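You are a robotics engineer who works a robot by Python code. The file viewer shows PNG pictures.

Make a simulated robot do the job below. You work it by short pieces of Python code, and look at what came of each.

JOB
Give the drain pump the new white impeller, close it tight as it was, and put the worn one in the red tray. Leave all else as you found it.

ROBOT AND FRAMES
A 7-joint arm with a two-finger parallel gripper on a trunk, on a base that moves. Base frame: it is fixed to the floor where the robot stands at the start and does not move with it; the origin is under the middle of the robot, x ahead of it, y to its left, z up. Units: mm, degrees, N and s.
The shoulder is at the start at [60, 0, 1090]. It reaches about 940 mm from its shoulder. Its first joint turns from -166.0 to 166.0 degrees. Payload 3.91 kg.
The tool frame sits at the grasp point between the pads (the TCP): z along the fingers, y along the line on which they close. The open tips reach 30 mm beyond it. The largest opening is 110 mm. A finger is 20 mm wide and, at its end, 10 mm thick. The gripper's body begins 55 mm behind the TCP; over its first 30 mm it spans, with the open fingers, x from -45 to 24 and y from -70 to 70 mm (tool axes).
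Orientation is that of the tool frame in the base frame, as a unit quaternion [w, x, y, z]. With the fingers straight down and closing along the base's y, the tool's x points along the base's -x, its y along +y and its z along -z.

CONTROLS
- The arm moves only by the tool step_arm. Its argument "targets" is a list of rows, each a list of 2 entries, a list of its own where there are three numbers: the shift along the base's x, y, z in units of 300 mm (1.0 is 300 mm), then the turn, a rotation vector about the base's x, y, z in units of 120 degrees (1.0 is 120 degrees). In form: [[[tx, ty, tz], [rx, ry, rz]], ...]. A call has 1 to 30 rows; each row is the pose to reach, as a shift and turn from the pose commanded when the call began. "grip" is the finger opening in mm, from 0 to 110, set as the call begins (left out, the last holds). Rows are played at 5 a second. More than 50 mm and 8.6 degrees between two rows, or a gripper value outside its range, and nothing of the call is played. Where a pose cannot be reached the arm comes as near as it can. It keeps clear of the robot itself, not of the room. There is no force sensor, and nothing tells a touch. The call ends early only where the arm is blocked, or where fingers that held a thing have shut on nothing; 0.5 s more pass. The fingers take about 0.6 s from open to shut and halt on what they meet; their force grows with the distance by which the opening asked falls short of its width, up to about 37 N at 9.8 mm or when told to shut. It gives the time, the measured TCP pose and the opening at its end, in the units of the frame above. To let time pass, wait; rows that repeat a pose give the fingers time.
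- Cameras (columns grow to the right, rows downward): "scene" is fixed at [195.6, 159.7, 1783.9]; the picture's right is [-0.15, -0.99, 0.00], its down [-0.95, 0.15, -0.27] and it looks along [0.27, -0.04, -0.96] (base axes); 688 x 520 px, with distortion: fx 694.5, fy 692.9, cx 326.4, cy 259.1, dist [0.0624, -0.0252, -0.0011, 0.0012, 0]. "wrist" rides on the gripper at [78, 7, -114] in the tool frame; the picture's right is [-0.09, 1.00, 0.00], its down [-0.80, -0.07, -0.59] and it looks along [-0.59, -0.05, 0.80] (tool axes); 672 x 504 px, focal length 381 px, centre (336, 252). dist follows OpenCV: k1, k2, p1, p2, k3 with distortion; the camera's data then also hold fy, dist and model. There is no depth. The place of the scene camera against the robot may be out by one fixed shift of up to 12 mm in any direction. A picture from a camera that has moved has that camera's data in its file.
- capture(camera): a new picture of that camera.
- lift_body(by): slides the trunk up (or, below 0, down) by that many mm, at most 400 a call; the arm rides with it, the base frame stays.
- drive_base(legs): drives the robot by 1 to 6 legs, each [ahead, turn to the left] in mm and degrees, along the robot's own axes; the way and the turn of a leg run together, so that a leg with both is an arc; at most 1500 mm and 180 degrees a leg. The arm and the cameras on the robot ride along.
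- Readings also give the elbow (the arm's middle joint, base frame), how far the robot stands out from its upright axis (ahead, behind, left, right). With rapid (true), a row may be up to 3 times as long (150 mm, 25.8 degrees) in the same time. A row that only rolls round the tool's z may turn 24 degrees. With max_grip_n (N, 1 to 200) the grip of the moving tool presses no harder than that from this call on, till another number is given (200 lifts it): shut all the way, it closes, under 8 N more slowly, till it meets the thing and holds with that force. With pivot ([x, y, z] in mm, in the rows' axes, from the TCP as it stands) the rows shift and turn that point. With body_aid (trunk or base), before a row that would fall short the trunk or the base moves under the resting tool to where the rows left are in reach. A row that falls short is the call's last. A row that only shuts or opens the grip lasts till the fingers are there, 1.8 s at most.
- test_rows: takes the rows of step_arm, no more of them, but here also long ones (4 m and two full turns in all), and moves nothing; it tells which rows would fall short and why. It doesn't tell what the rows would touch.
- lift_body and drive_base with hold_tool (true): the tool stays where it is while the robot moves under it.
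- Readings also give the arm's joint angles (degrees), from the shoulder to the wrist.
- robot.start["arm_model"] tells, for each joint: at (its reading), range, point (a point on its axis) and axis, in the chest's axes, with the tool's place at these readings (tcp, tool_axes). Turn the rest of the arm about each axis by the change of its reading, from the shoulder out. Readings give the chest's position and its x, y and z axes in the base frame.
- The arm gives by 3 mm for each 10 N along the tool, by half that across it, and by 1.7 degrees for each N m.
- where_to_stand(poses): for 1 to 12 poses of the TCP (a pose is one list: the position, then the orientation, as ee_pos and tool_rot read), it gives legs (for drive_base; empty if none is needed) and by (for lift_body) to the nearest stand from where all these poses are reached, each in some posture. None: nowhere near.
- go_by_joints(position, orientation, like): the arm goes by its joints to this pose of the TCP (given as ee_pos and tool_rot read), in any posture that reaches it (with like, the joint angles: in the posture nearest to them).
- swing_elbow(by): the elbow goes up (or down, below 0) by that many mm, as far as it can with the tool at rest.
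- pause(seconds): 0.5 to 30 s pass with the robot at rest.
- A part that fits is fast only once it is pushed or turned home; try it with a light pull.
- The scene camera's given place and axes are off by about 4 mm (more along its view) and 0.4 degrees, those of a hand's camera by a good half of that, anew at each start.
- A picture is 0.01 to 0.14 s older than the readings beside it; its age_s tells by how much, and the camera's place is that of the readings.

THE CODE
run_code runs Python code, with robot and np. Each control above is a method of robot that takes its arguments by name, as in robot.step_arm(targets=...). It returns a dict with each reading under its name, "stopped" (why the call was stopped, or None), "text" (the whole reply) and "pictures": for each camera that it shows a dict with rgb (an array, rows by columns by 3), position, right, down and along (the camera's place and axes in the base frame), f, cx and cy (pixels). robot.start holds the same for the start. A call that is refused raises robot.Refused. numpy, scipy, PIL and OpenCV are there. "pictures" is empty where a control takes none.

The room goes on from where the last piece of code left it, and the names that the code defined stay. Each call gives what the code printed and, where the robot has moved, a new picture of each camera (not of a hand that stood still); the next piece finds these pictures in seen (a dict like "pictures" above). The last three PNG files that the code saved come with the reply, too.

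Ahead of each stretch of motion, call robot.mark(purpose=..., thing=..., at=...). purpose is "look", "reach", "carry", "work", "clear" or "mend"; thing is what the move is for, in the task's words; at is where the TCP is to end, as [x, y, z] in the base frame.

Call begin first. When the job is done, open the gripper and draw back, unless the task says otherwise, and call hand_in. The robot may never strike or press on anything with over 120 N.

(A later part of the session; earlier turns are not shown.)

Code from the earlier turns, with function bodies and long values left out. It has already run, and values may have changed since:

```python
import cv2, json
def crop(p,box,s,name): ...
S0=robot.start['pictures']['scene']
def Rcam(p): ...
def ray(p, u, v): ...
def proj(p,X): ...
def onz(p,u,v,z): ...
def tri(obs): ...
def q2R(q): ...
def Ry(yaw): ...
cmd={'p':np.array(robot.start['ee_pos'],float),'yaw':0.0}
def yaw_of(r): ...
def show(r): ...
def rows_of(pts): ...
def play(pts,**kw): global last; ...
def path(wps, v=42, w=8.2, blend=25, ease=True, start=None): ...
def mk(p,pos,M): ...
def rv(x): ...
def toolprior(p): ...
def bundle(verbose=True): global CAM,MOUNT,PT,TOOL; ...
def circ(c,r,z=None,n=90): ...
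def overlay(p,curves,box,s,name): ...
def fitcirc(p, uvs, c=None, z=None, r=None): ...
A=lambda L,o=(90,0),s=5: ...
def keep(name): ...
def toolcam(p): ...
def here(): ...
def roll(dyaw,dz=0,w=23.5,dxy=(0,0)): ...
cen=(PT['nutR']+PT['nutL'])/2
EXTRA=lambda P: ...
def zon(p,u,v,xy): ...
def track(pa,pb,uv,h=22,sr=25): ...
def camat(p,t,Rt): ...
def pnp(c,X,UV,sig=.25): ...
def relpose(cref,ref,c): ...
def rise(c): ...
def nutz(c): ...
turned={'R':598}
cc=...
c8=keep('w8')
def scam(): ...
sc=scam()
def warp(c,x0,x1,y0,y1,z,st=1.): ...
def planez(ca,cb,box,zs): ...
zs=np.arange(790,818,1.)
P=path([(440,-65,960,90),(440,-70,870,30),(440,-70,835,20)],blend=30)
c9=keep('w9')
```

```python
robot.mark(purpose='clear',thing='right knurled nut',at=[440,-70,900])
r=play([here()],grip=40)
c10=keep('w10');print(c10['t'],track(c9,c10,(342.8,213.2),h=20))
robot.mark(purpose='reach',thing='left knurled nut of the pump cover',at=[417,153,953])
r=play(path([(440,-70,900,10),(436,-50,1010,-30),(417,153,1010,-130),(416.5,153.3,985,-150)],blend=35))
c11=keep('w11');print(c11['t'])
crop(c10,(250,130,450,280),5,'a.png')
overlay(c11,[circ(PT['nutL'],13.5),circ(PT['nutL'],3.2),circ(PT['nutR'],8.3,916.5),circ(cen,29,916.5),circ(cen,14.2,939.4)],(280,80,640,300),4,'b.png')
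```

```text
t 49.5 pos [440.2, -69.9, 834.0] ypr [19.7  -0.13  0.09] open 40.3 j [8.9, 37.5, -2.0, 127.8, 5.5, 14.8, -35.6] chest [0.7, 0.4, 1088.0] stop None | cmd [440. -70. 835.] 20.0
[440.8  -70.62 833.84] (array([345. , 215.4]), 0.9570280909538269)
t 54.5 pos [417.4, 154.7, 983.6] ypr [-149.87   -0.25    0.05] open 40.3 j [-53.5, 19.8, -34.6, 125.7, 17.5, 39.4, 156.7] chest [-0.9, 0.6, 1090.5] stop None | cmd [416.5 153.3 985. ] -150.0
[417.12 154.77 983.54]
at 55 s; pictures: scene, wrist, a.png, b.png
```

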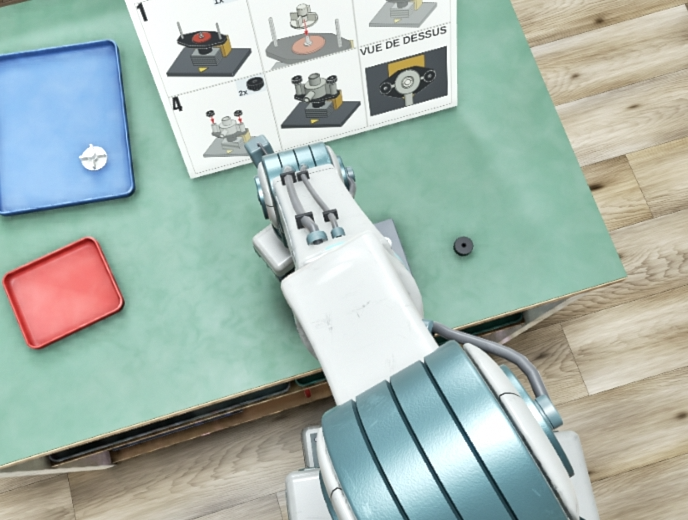

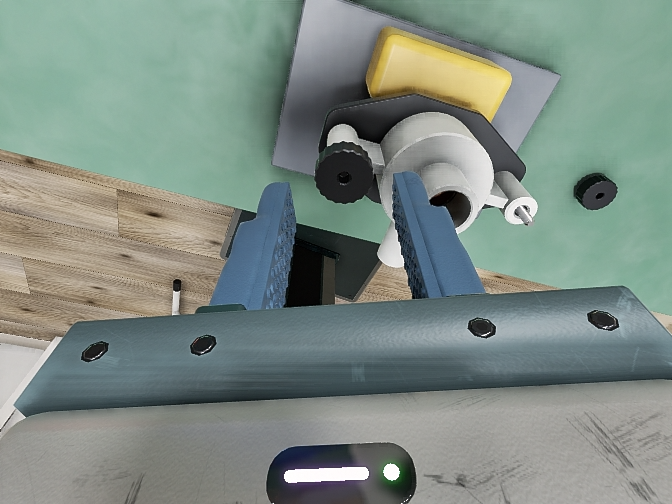

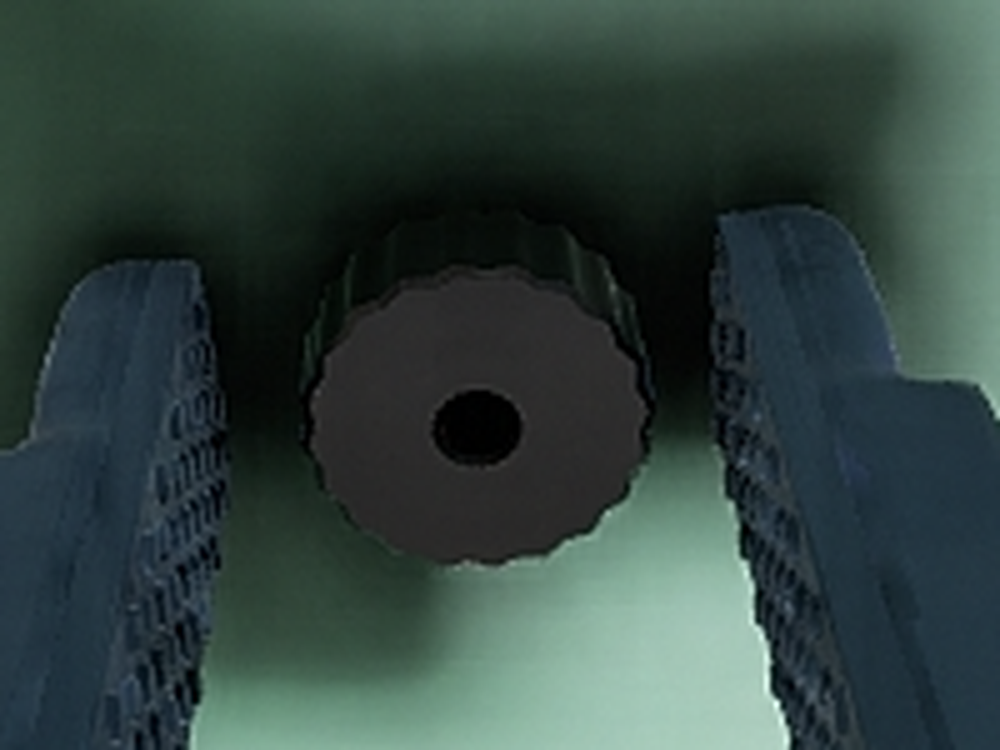

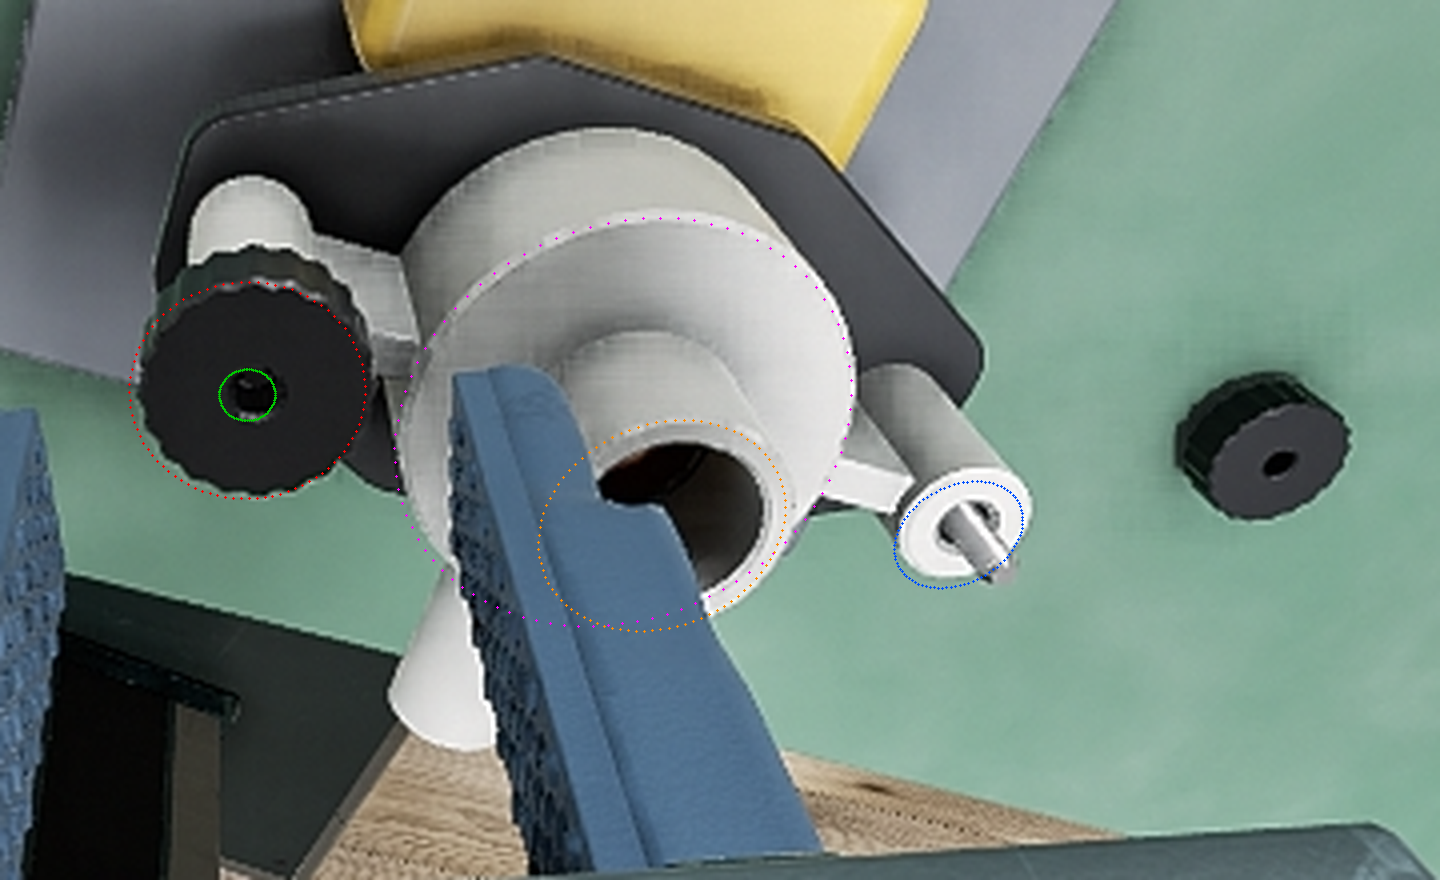

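```python
nL=onz(c11,343.75,178,933.2);bR=onz(c11,280+968/4,80+524/4,916.5);print(nL,bR,np.linalg.norm((nL-bR)[:2]),zon(c11,280+1003/4,80+570/4,bR))
print('nutR on table',tri([(c11,280+1279/4,80+464/4),(c10,250+478/5,130+428/5),(CAM['S'],463.8,246)]))
print(robot.test_rows(targets=rows_of([here()+[0,0,-30,-d] for d in (20,40,60,80)]))['text'])
robot.mark(purpose='reach',thing='left knurled nut of the pump cover',at=[417,153,953])
r=play(path([(416.7,152.4,953.3,-175)],v=20),grip=36)
c12=keep('w12');print(c12['t'])
crop(c12,(270,150,430,270),6,'a.png')
```

```text
[417.32 153.95 933.2 ] [433.03  55.4  916.5 ] 99.79898386016193 [432.99  55.41 928.02]
nutR on table (array([440.39, -69.84, 815.19]), array([0.79, 1.13, 1.7 ]))
would fall short: row 4 (row 4: joint 7 at its end (1 is at the shoulder); short by 0.0 mm and 12.0 degrees; another posture of the arm reaches the last pose; with body_aid the robot looks for a place from which the rows are in reach)
t 55.9 pos [417.8, 152.9, 953.1] ypr [-174.84   -0.22   -0.12] open 35.9 j [-62.8, 28.0, -47.0, 126.8, 33.7, 38.6, 166.5] chest [-0.8, 0.8, 1090.0] stop None | cmd [416.7 152.4 953.3] -175.0
[418.26 152.7  953.19]
at 56 s; pictures: scene, wrist, a.png
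```

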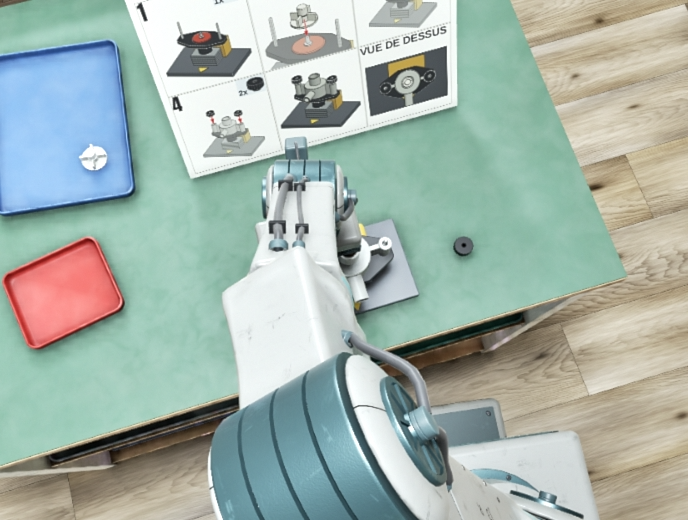

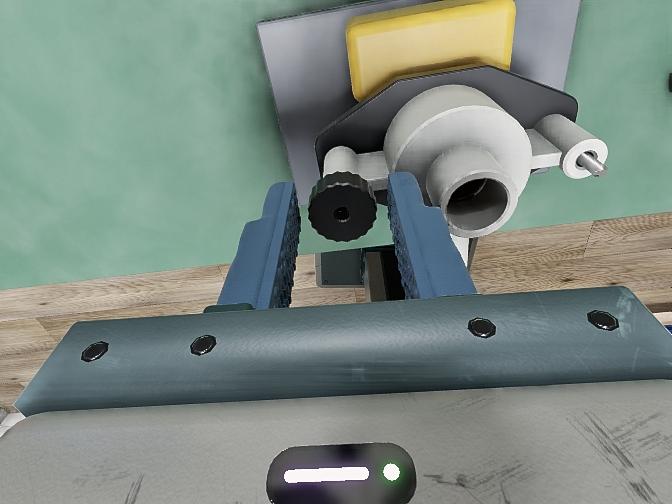

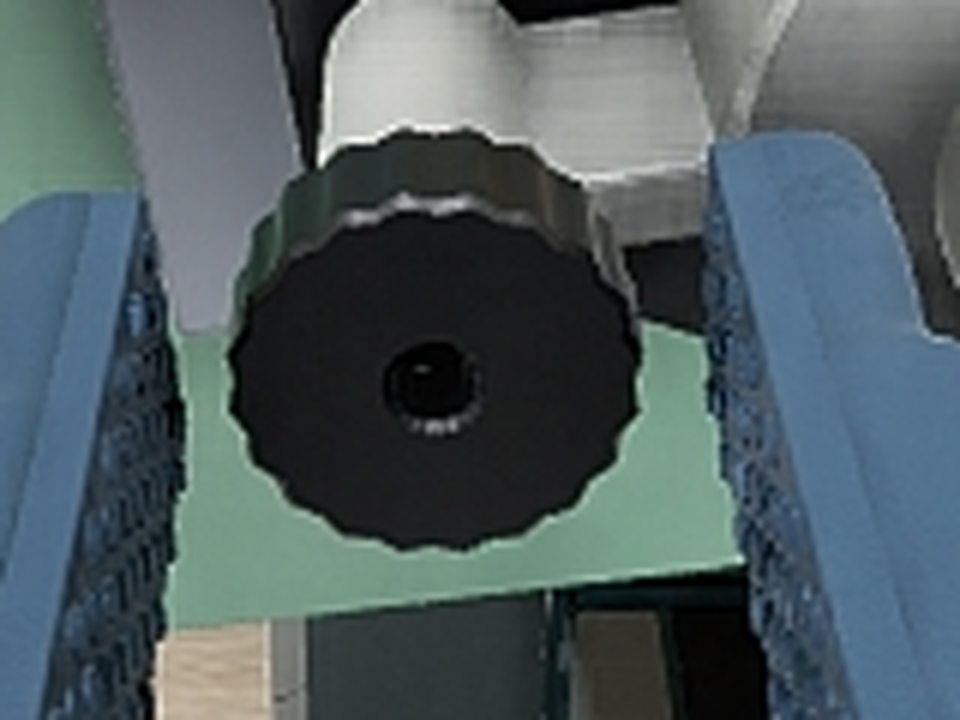

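```python
print(onz(c12,342.3,214.2,933.2))
robot.mark(purpose='work',thing='left knurled nut: unscrew',at=[417,153,954])
r=play([here()+[-.6,.2,0,0]],grip=0)
c13=keep('w13');print(c13['t'])
P=roll(380,0.85);print(robot.test_rows(targets=rows_of(P))['text'])
r=play(P);turned['L']=380
c14=keep('w14');print(c14['t'])
crop(c13,(270,100,640,270),3.8,'a.png')
```

```text
[416.99 152.95 933.2 ]
t 56.4 pos [417.5, 153.1, 952.9] ypr [-174.84    0.11    0.01] open 26.0 j [-64.2, 28.4, -48.6, 127.1, 35.1, 38.4, 165.4] chest [-0.4, 1.0, 1090.4] stop None | cmd [416.1 152.6 953.3] -175.0
[417.07 153.32 953.02]
every row is in reach
t 60.4 pos [417.2, 153.6, 953.6] ypr [-154.71    0.2     0.16] open 26.0 j [12.9, 25.9, 42.3, 127.1, -29.6, 36.7, -154.4] chest [0.1, -0.2, 1089.4] stop None | cmd [416.1  152.6  954.15] 205.0
[417.   153.72 953.62]
at 60 s; pictures: scene, wrist, a.png
```

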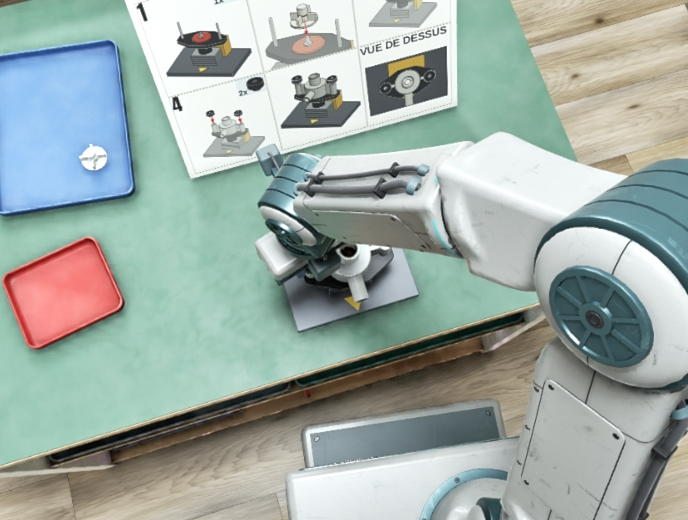

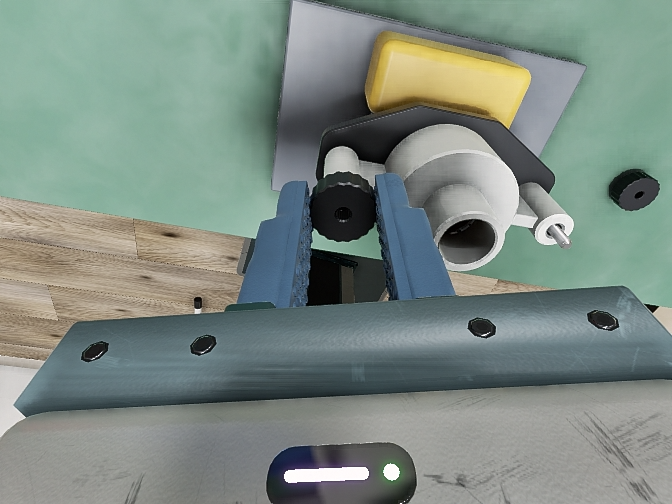

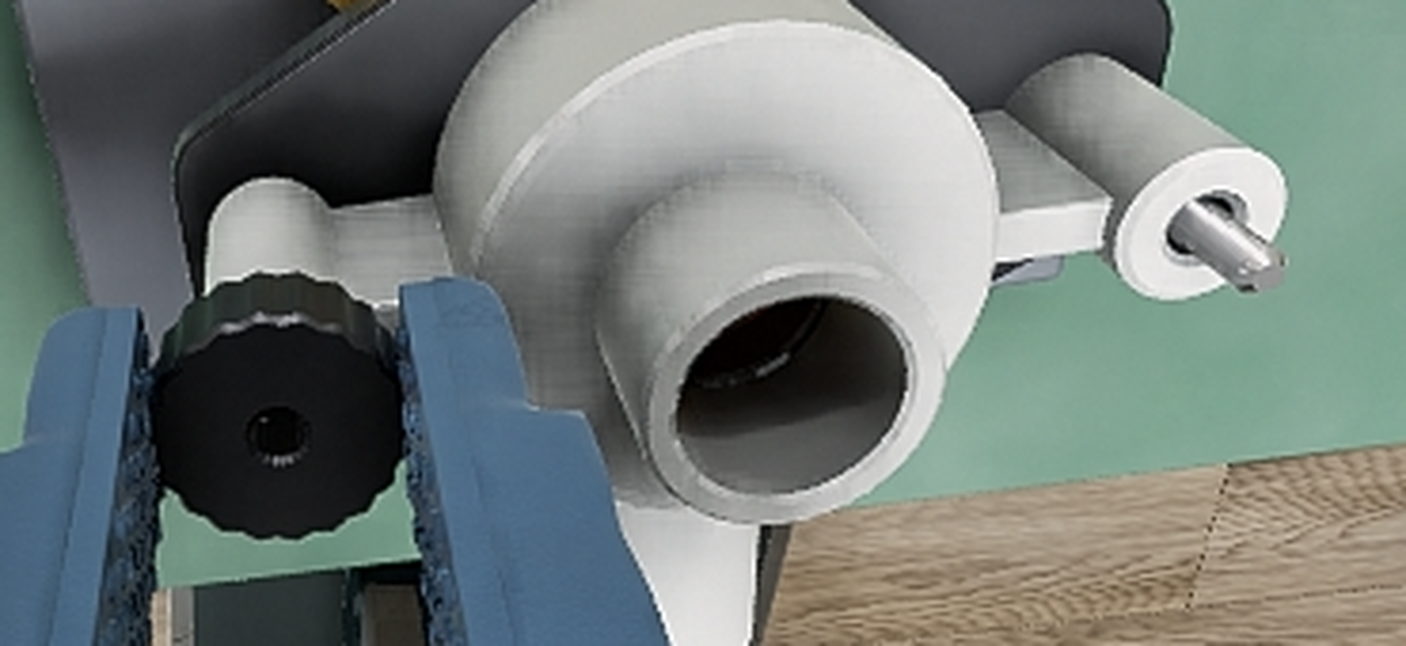

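```python
ref14=[((553,229),916.5,14),((466,241),939.4,28),((421,105),881.7,10),((585,66),812.1,8),((342,148),881.7,14),((553,176),881,8),((497,119),881.7,8),((273,189),812.1,7)]
nL=onz(c14,342.8,214.2,934.05);print(nL)
def nutzL(c):
    cc=relpose(c14,ref14,c);uvR,s2=track(c14,c,(342.8,214.2),h=30);X=zon(cc,*uvR,nL);print('   tool',cc['t'],'res',np.abs(cc['res']).max().round(2),'nut',uvR,X);return X[2],cc
zn=934.05
robot.mark(purpose='work',thing='left knurled nut: unscrew',at=[417,153,959])
for i in range(3):
    r=play(path([(416.2,152.7,zn+19.8,-175)],w=23.5),grip=35)
    if r['stopped']: break
    r=play([here()],grip=0)
    r=play(roll(380,3.8 if i==2 else .9))
    if r['stopped']: break
    turned['L']+=380
    z,cc=nutzL(keep('v%d'%i)); d=z-zn; zn=z; print('turned',turned,'rise',d)
    if d>1.5 or d<0.4: break
crop(cc,(270,100,640,290),3.8,'a.png')
```

```text
[416.12 153.41 934.05]
t 64.5 pos [416.8, 154.8, 954.1] ypr [-175.07   -0.01    0.34] open 34.8 j [-67.1, 29.9, -51.9, 127.1, 37.4, 39.7, 163.7] chest [-1.8, 0.2, 1090.2] stop None | cmd [416.2  152.7  953.85] -175.0
t 65.0 pos [416.0, 153.0, 952.5] ypr [-175.07   -0.01    0.34] open 25.5 j [-67.0, 29.8, -51.9, 127.1, 37.3, 39.7, 163.6] chest [-1.9, 0.3, 1090.2] stop None | cmd [416.2  152.7  953.85] -175.0
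t 69.0 pos [415.5, 152.9, 955.0] ypr [-154.59    0.      0.  ] open 25.5 j [12.0, 25.5, 41.3, 127.0, -28.5, 36.8, -155.5] chest [0.7, 0.3, 1090.3] stop None | cmd [416.2  152.7  954.75] 205.0
   tool [415.87 153.08 954.57] res 0.35 nut [342.6 211. ] [416.16 153.31 934.93]
turned {'R': 1678, 'L': 760} rise 0.8779282912860253
t 73.0 pos [416.8, 153.7, 953.8] ypr [-175.19    0.01   -0.23] open 34.5 j [-67.8, 30.5, -53.2, 127.1, 39.2, 40.5, 162.0] chest [-1.1, 0.6, 1089.8] stop None | cmd [416.2  152.7  954.73] -175.0
t 73.5 pos [417.0, 153.1, 952.6] ypr [-175.3     0.     -0.11] open 25.3 j [-67.7, 30.6, -53.2, 127.1, 39.1, 40.4, 162.1] chest [-1.1, 0.1, 1089.8] stop None | cmd [416.2  152.7  954.73] -175.0
t 77.5 pos [416.5, 153.0, 953.4] ypr [-154.82    0.      0.  ] open 25.3 j [10.8, 25.0, 39.7, 127.0, -27.2, 36.4, -156.7] chest [1.2, -0.6, 1089.2] stop None | cmd [416.2  152.7  955.63] 205.0
   tool [416.37 153.24 954.49] res 0.45 nut [342.8 213.6] [416.2  153.23 935.89]
turned {'R': 1678, 'L': 1140} rise 0.9613605853263607
t 81.6 pos [417.0, 153.4, 954.8] ypr [-175.07    0.12   -0.11] open 35.5 j [-68.4, 30.6, -54.0, 126.9, 38.9, 40.8, 162.3] chest [0.9, -0.1, 1089.5] stop None | cmd [416.2  152.7  955.69] -175.0
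t 82.1 pos [417.3, 153.1, 954.8] ypr [-175.07    0.11    0.  ] open 25.7 j [-68.5, 30.5, -54.0, 127.0, 38.8, 40.7, 162.3] chest [1.1, -0.4, 1089.5] stop None | cmd [416.2  152.7  955.69] -175.0
t 86.1 pos [416.7, 153.8, 958.5] ypr [-154.82    0.09    0.14] open 25.7 j [8.2, 23.6, 36.6, 126.8, -24.2, 36.2, -159.1] chest [0.1, -0.8, 1089.8] stop None | cmd [416.2  152.7  959.49] 205.0
   tool [416.5  154.18 959.35] res 0.72 nut [342.8 213.2] [415.9  153.95 939.66]
turned {'R': 1678, 'L': 1520} rise 3.7751832108735925
at 86 s; pictures: scene, wrist, a.png
```

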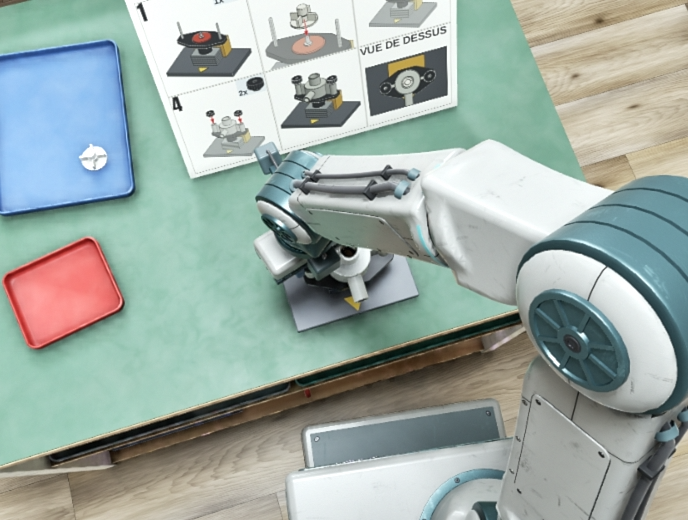

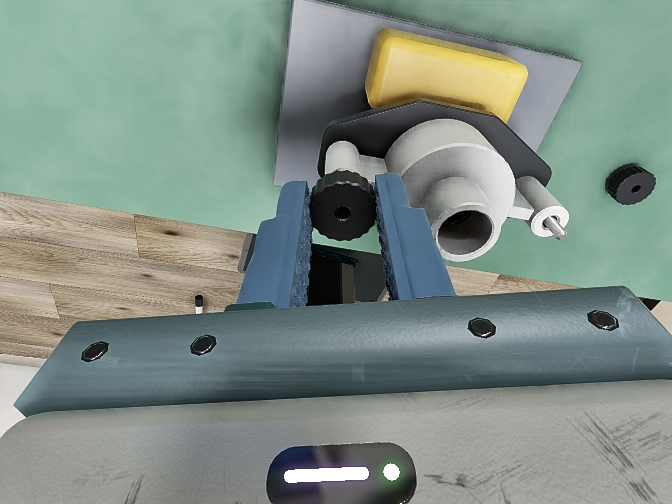

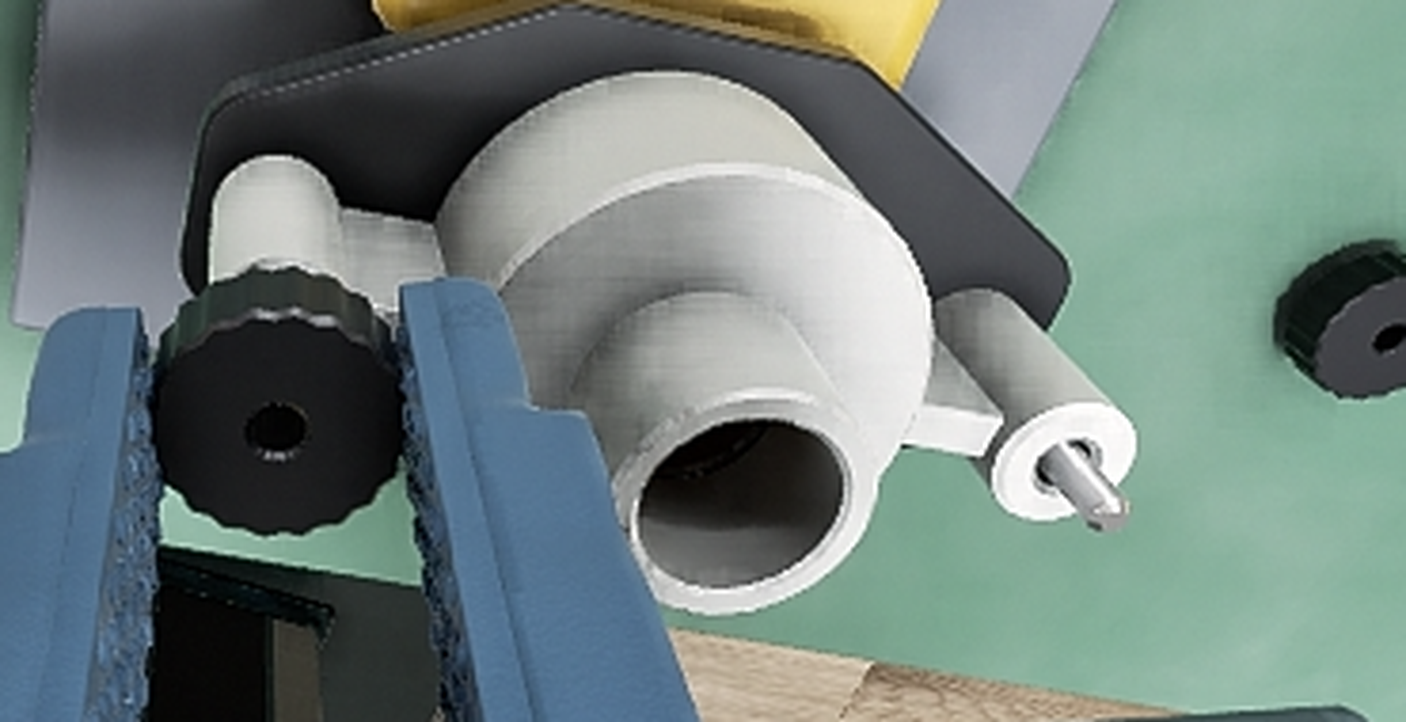

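```python
cLfree=cc
robot.mark(purpose='carry',thing='left knurled nut',at=[405,275,836])
P=path([(416.2,152.9,990,200),(407,265,975,160),(405,275,870,112),(405,275,836.3,105)],blend=20,v=36)
print(len(P),robot.test_rows(targets=rows_of(P))['text'])
r=play(P)
c15=keep('w15');print(c15['t'],track(cLfree,c15,(342.8,213.2),h=20))
```

```text
15 every row is in reach
t 89.4 pos [402.9, 275.0, 835.7] ypr [105.11   0.07   0.09] open 25.7 j [-32.6, 41.2, 7.4, 117.5, -13.1, 22.1, -54.7] chest [-0.2, -0.9, 1090.0] stop None | cmd [405.  275.  836.3] 105.0
[403.38 275.71 836.28] (array([344.6, 214.8]), 0.44698265194892883)
at 89 s; pictures: scene, wrist
```

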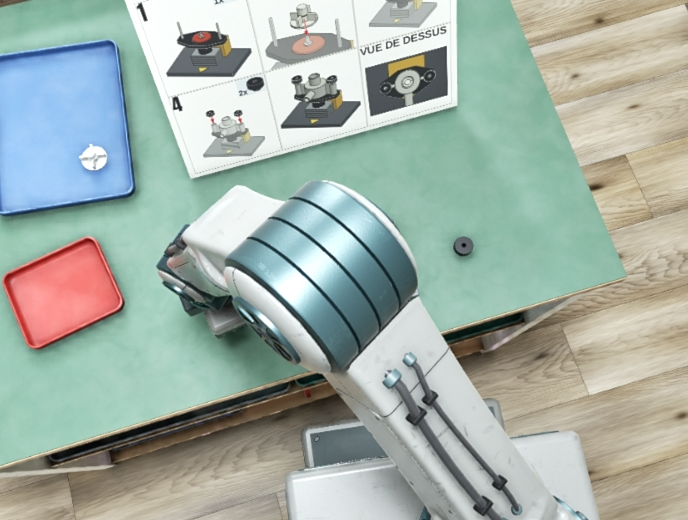

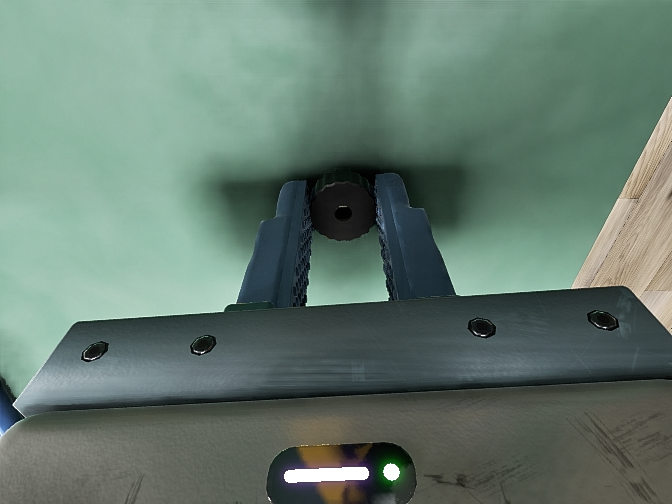

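```python
robot.mark(purpose='clear',thing='left knurled nut',at=[405,275,900])
r=play([here()],grip=42)
c16=keep('w16');print(c16['t'])
robot.mark(purpose='reach',thing='pump cover',at=[424.6,104.4,950])
r=play(path([(405,275,900,98),(410,250,1005,70),(424.6,104.4,1010,14),(424.6,104.4,982,9.5)],blend=35))
c17=keep('w17');print(c17['t'])
crop(c16,(250,130,450,280),4,'a.png')
crop(c17,(170,40,520,290),4,'b.png')
```

```text
t 89.9 pos [402.6, 275.3, 834.6] ypr [104.95   0.07   0.09] open 41.5 j [-32.7, 41.4, 7.3, 117.6, -13.1, 21.9, -54.6] chest [0.1, -0.6, 1089.7] stop None | cmd [405.  275.  836.3] 105.0
[403.2  275.71 834.47]
t 93.1 pos [423.5, 105.6, 979.6] ypr [ 9.52 -0.01  0.11] open 41.5 j [-27.3, 16.2, -12.5, 127.8, 6.0, 36.4, 1.1] chest [0.2, -0.7, 1089.4] stop None | cmd [424.6 104.4 982. ] 9.5
[423.84 105.54 979.82]
at 93 s; pictures: scene, wrist, a.png, b.png
```

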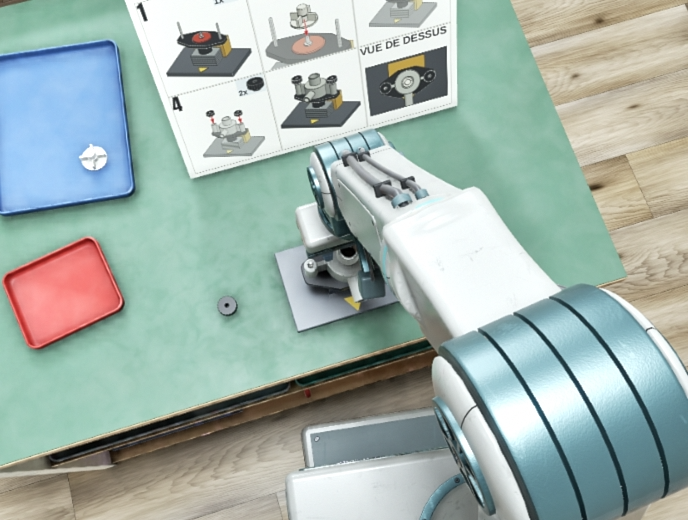

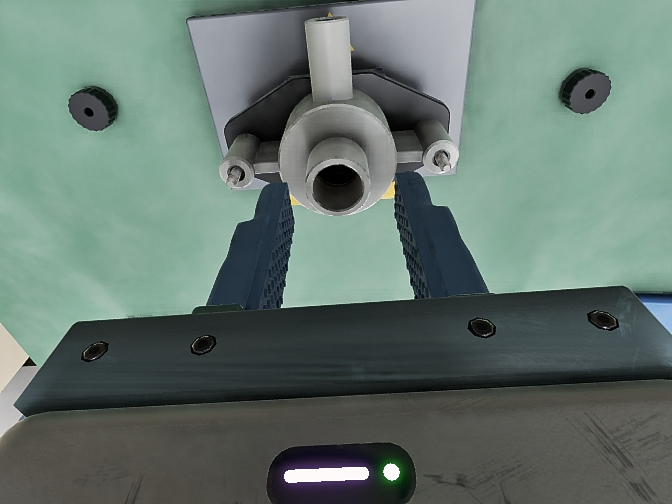

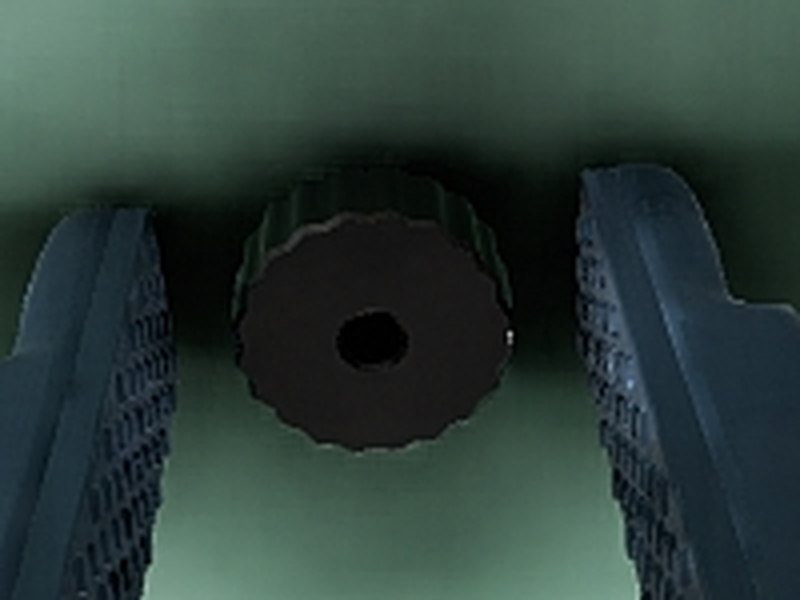

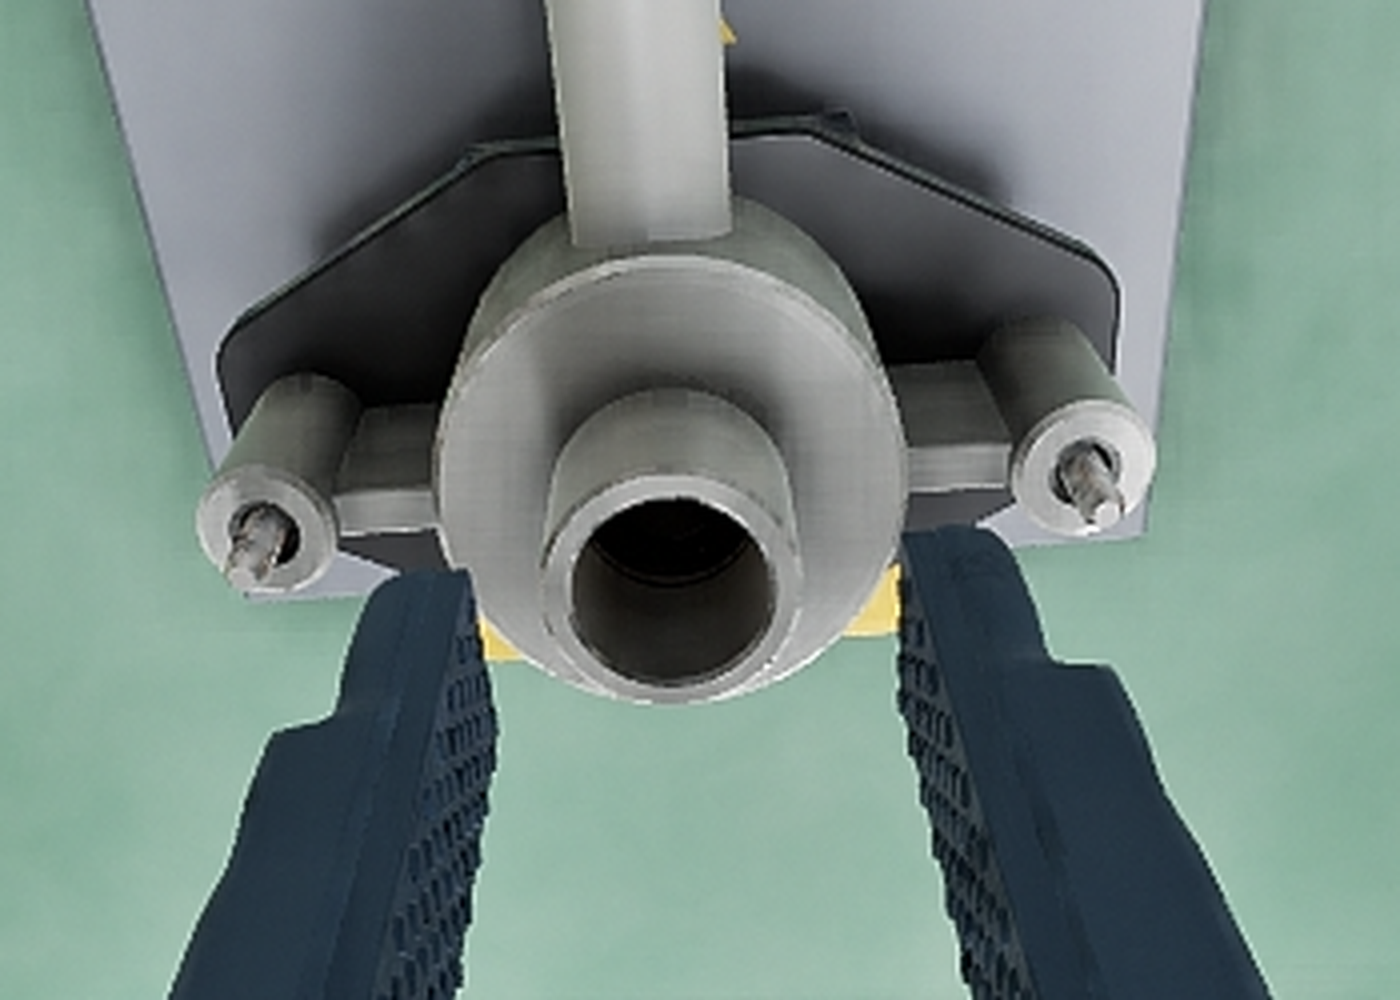

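```python
B=lambda u,v,o=(170,40),s=4:(o[0]+u/s,o[1]+v/s)
ci=onz(c17,*B(674,595),939.4);bR=onz(c17,*B(265,533),916.5);bL=onz(c17,*B(1086,470),916.5)
print(ci,bR,bL,np.linalg.norm(bR-bL),np.degrees(np.arctan2(*(bL-bR)[1::-1]))-90)
print('stud tops',onz(c17,*B(244,577),928),onz(c17,*B(1105,513),928))
print('nutL table',tri([(c17,590.5,93.5),(c16,250+373/4,130+341/4)]),'nutR table',tri([(c17,88,111.5),(c10,250+478/5,130+428/5)]))
off=c17['t']-cmd['p'];print(off)
robot.mark(purpose='reach',thing='pump cover',at=[float(ci[0]),float(ci[1]),950])
r=play(path([(ci[0]-off[0],ci[1]-off[1],951.5,9.5)],v=20))
c18=keep('w18');print(c18['t'])
r=play([here()],grip=0)
c19=keep('w19');print(c19['t'])
crop(c18,(170,40,520,290),4,'a.png')
crop(c19,(170,40,520,290),4,'b.png')
```

```text
[424.43 103.97 939.4 ] [431.36  54.26 916.5 ] [415.86 152.82 916.5 ] 99.77746135945854 8.939553883798311
stud tops [431.62  54.22 928.  ] [416.27 152.51 928.  ]
nutL table (array([402.67, 277.7 , 813.36]), array([0.26, 0.26])) nutR table (array([439.72, -69.75, 817.93]), array([0.27, 0.27]))
[-0.76  1.14 -2.18]
t 94.3 pos [424.3, 104.8, 949.5] ypr [ 9.52 -0.01  0.11] open 41.5 j [-26.0, 20.2, -11.4, 128.8, 7.6, 31.5, -0.8] chest [0.1, -0.7, 1089.4] stop None | cmd [425.19 102.82 951.5 ] 9.5
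[424.76 104.51 949.55]
t 95.1 pos [424.3, 104.9, 949.5] ypr [9.52 0.   0.  ] open 27.7 j [-26.0, 20.2, -11.5, 128.8, 7.5, 31.5, -0.7] chest [0.1, -0.7, 1089.4] stop None | cmd [425.19 102.82 951.5 ] 9.5
[424.77 104.62 949.56]
at 95 s; pictures: scene, wrist, a.png, b.png
```

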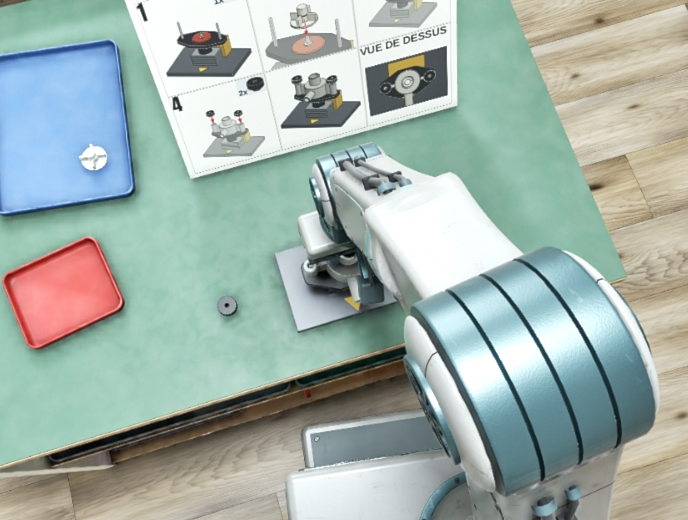

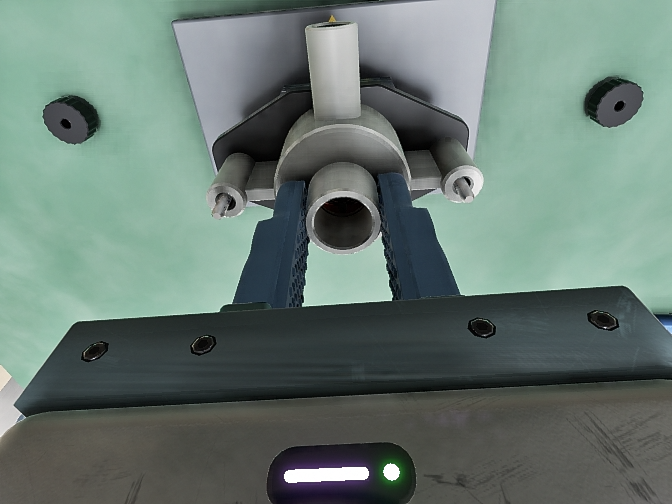

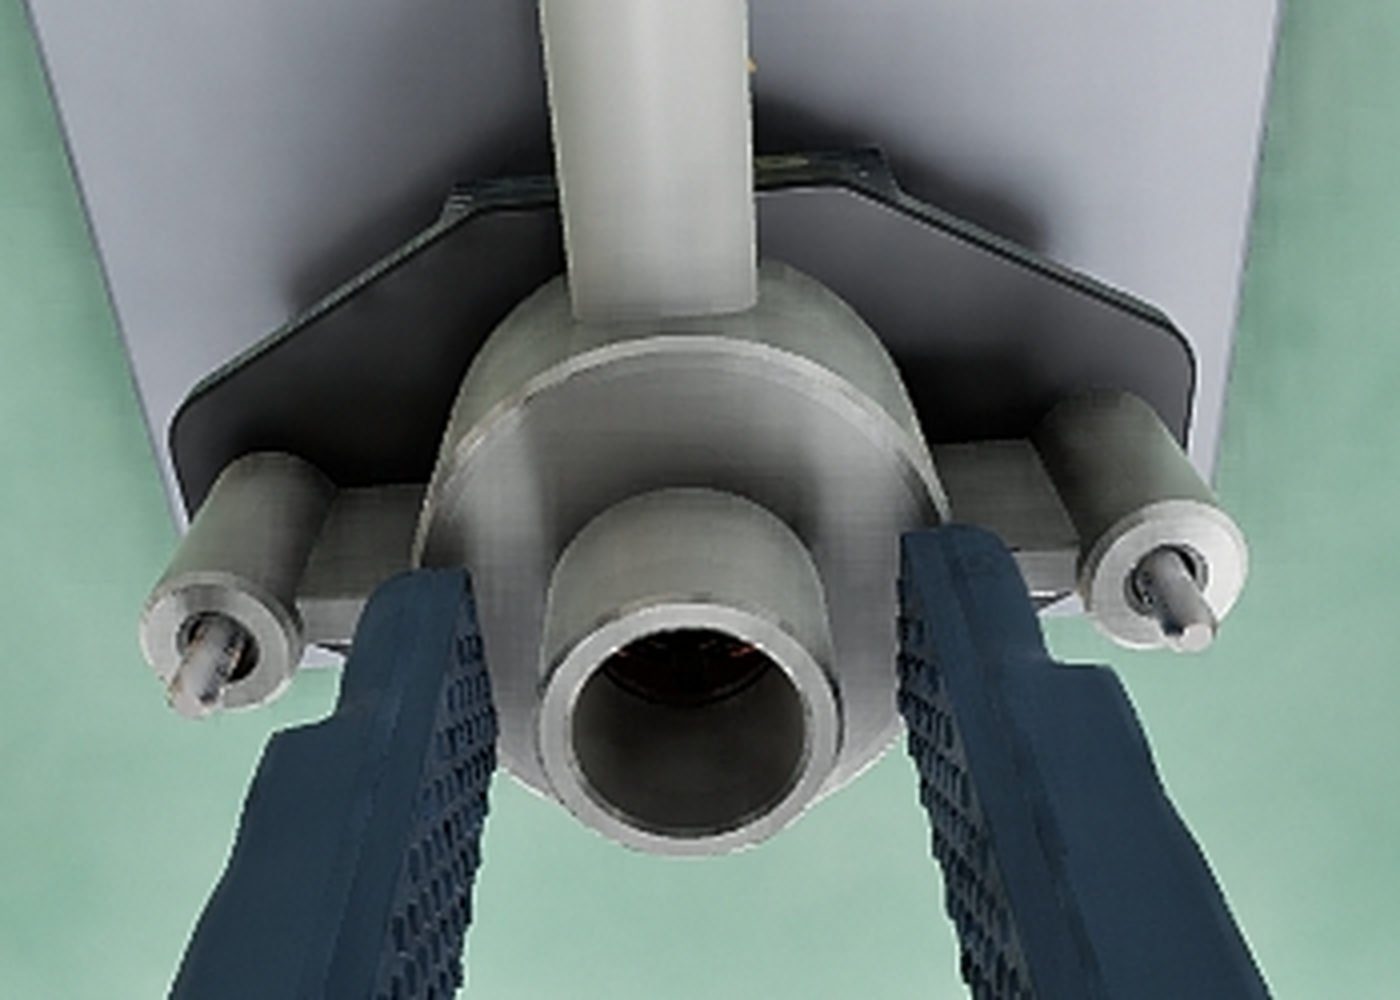

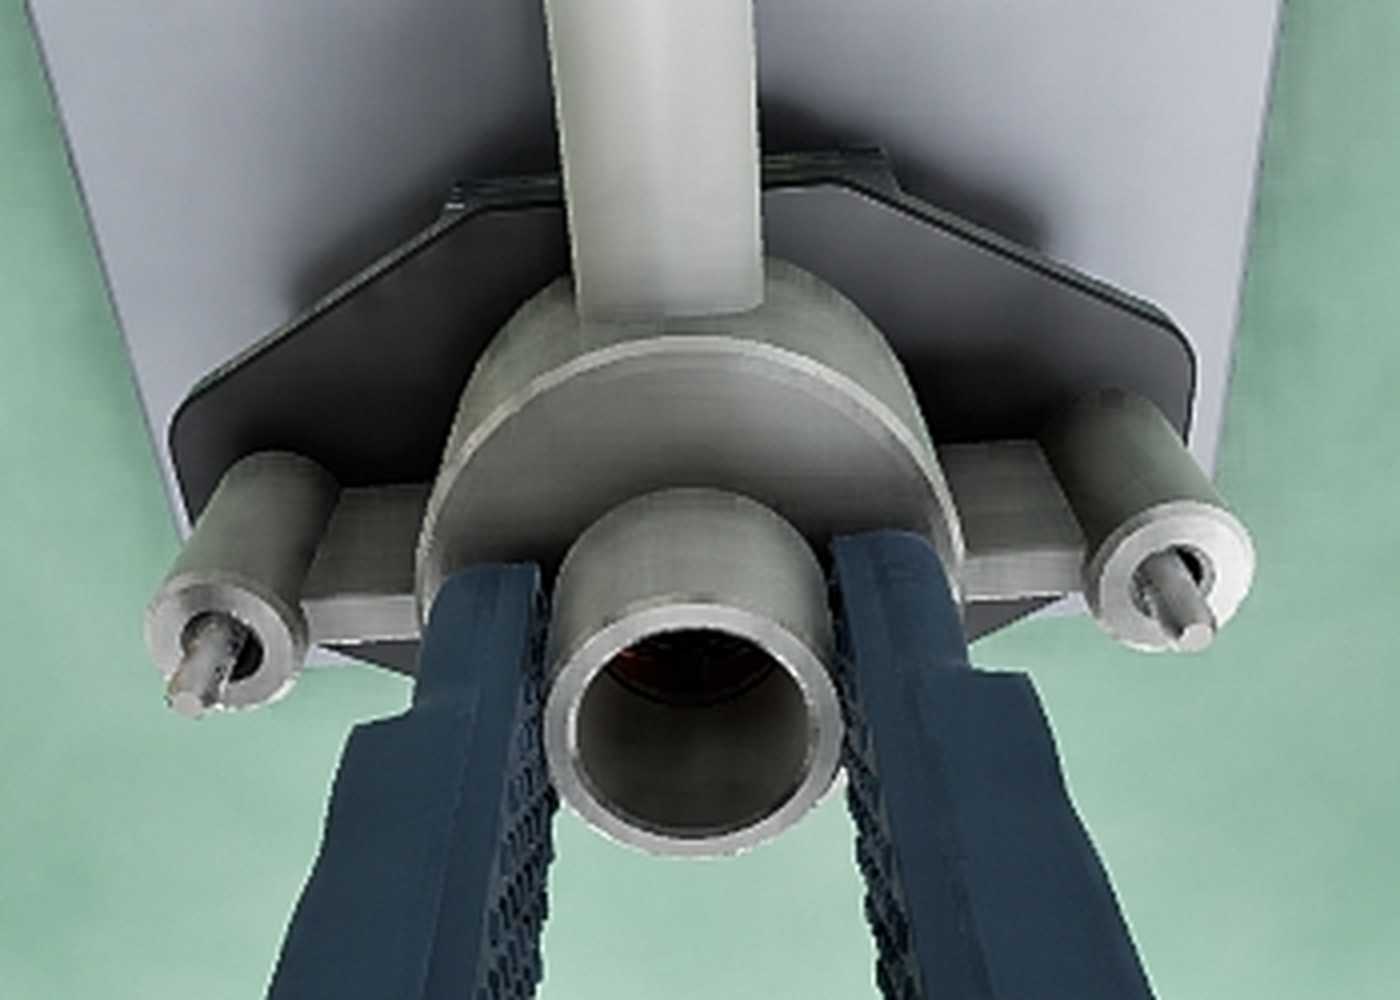

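```python
robot.mark(purpose='carry',thing='pump cover',at=[520,290,868])
r=play(path([here()+[0,-.4,10,0],here()+[0,-.4,62,0]],v=14))
c20=keep('w20');print(c20['t'])
crop(c20,(170,0,520,270),4,'a.png')
```

```text
t 96.9 pos [425.5, 101.3, 1012.2] ypr [9.52 0.   0.  ] open 27.7 j [-27.2, 12.5, -12.8, 125.9, 4.2, 41.9, 2.0] chest [0.1, -0.8, 1089.4] stop None | cmd [ 425.19  102.42 1013.5 ] 9.5
[ 426.12  101.56 1012.26]
at 97 s; pictures: scene, wrist, a.png
```

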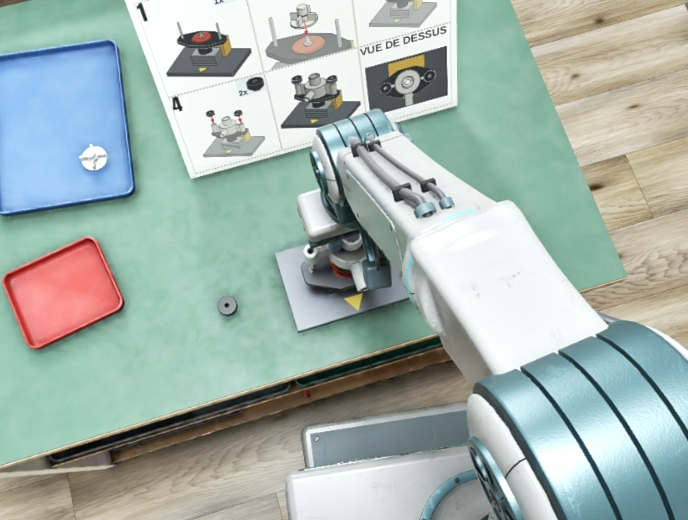

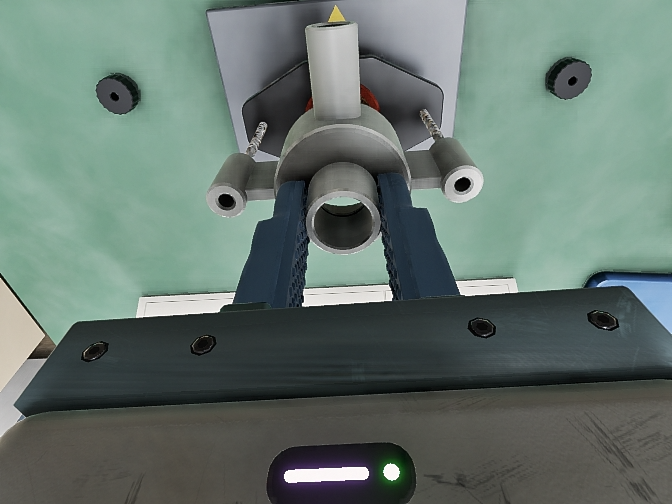

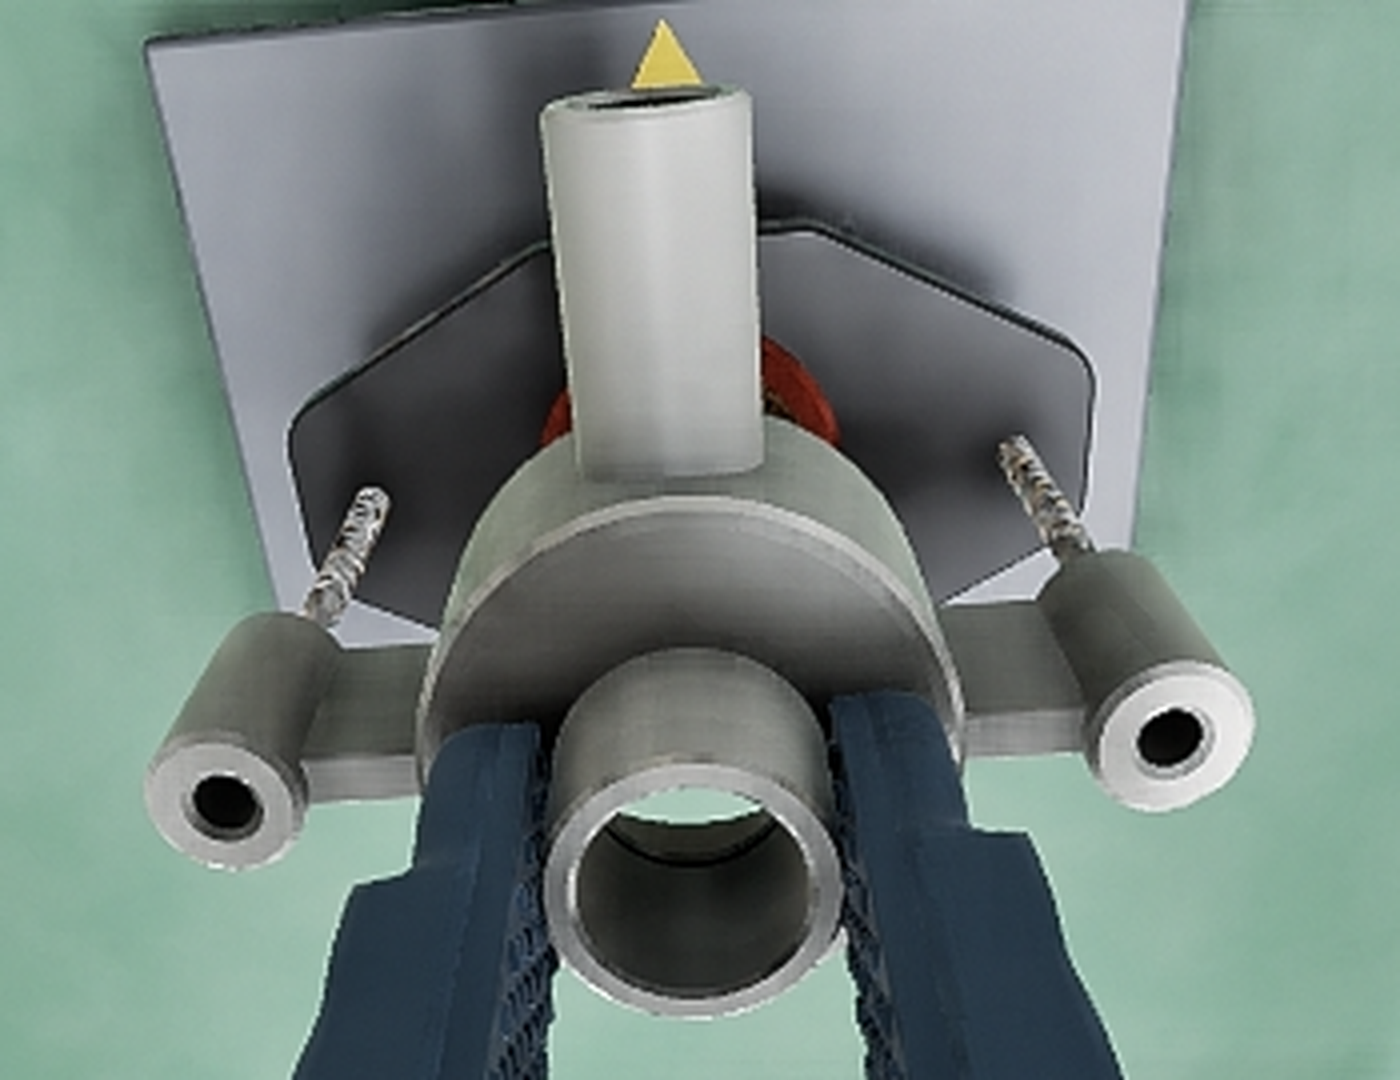

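```python
robot.mark(purpose='carry',thing='pump cover',at=[520,290,868])
r=play(path([(505,265,1013,9.5),(520,290,930,9.5),(520,290,869,9.5)],blend=35,v=38))
c21=keep('w21');print(c21['t'],track(c20,c21,(462,184),h=16),track(c20,c21,(226,200),h=16))
sc=scam();crop(sc,(280,205,420,325),8,'a.png')
```

```text
t 99.5 pos [521.7, 290.9, 869.3] ypr [ 9.52 -0.01  0.11] open 27.7 j [-37.7, 46.2, -7.7, 96.3, 9.1, 38.0, 15.6] chest [0.3, -0.6, 1089.8] stop None | cmd [520. 290. 869.] 9.5
[521.38 290.3  869.32] (array([462. , 184.2]), 0.9454066753387451) (array([225.8, 199.6]), 0.9139299392700195)
at 100 s; pictures: scene, wrist, a.png
```

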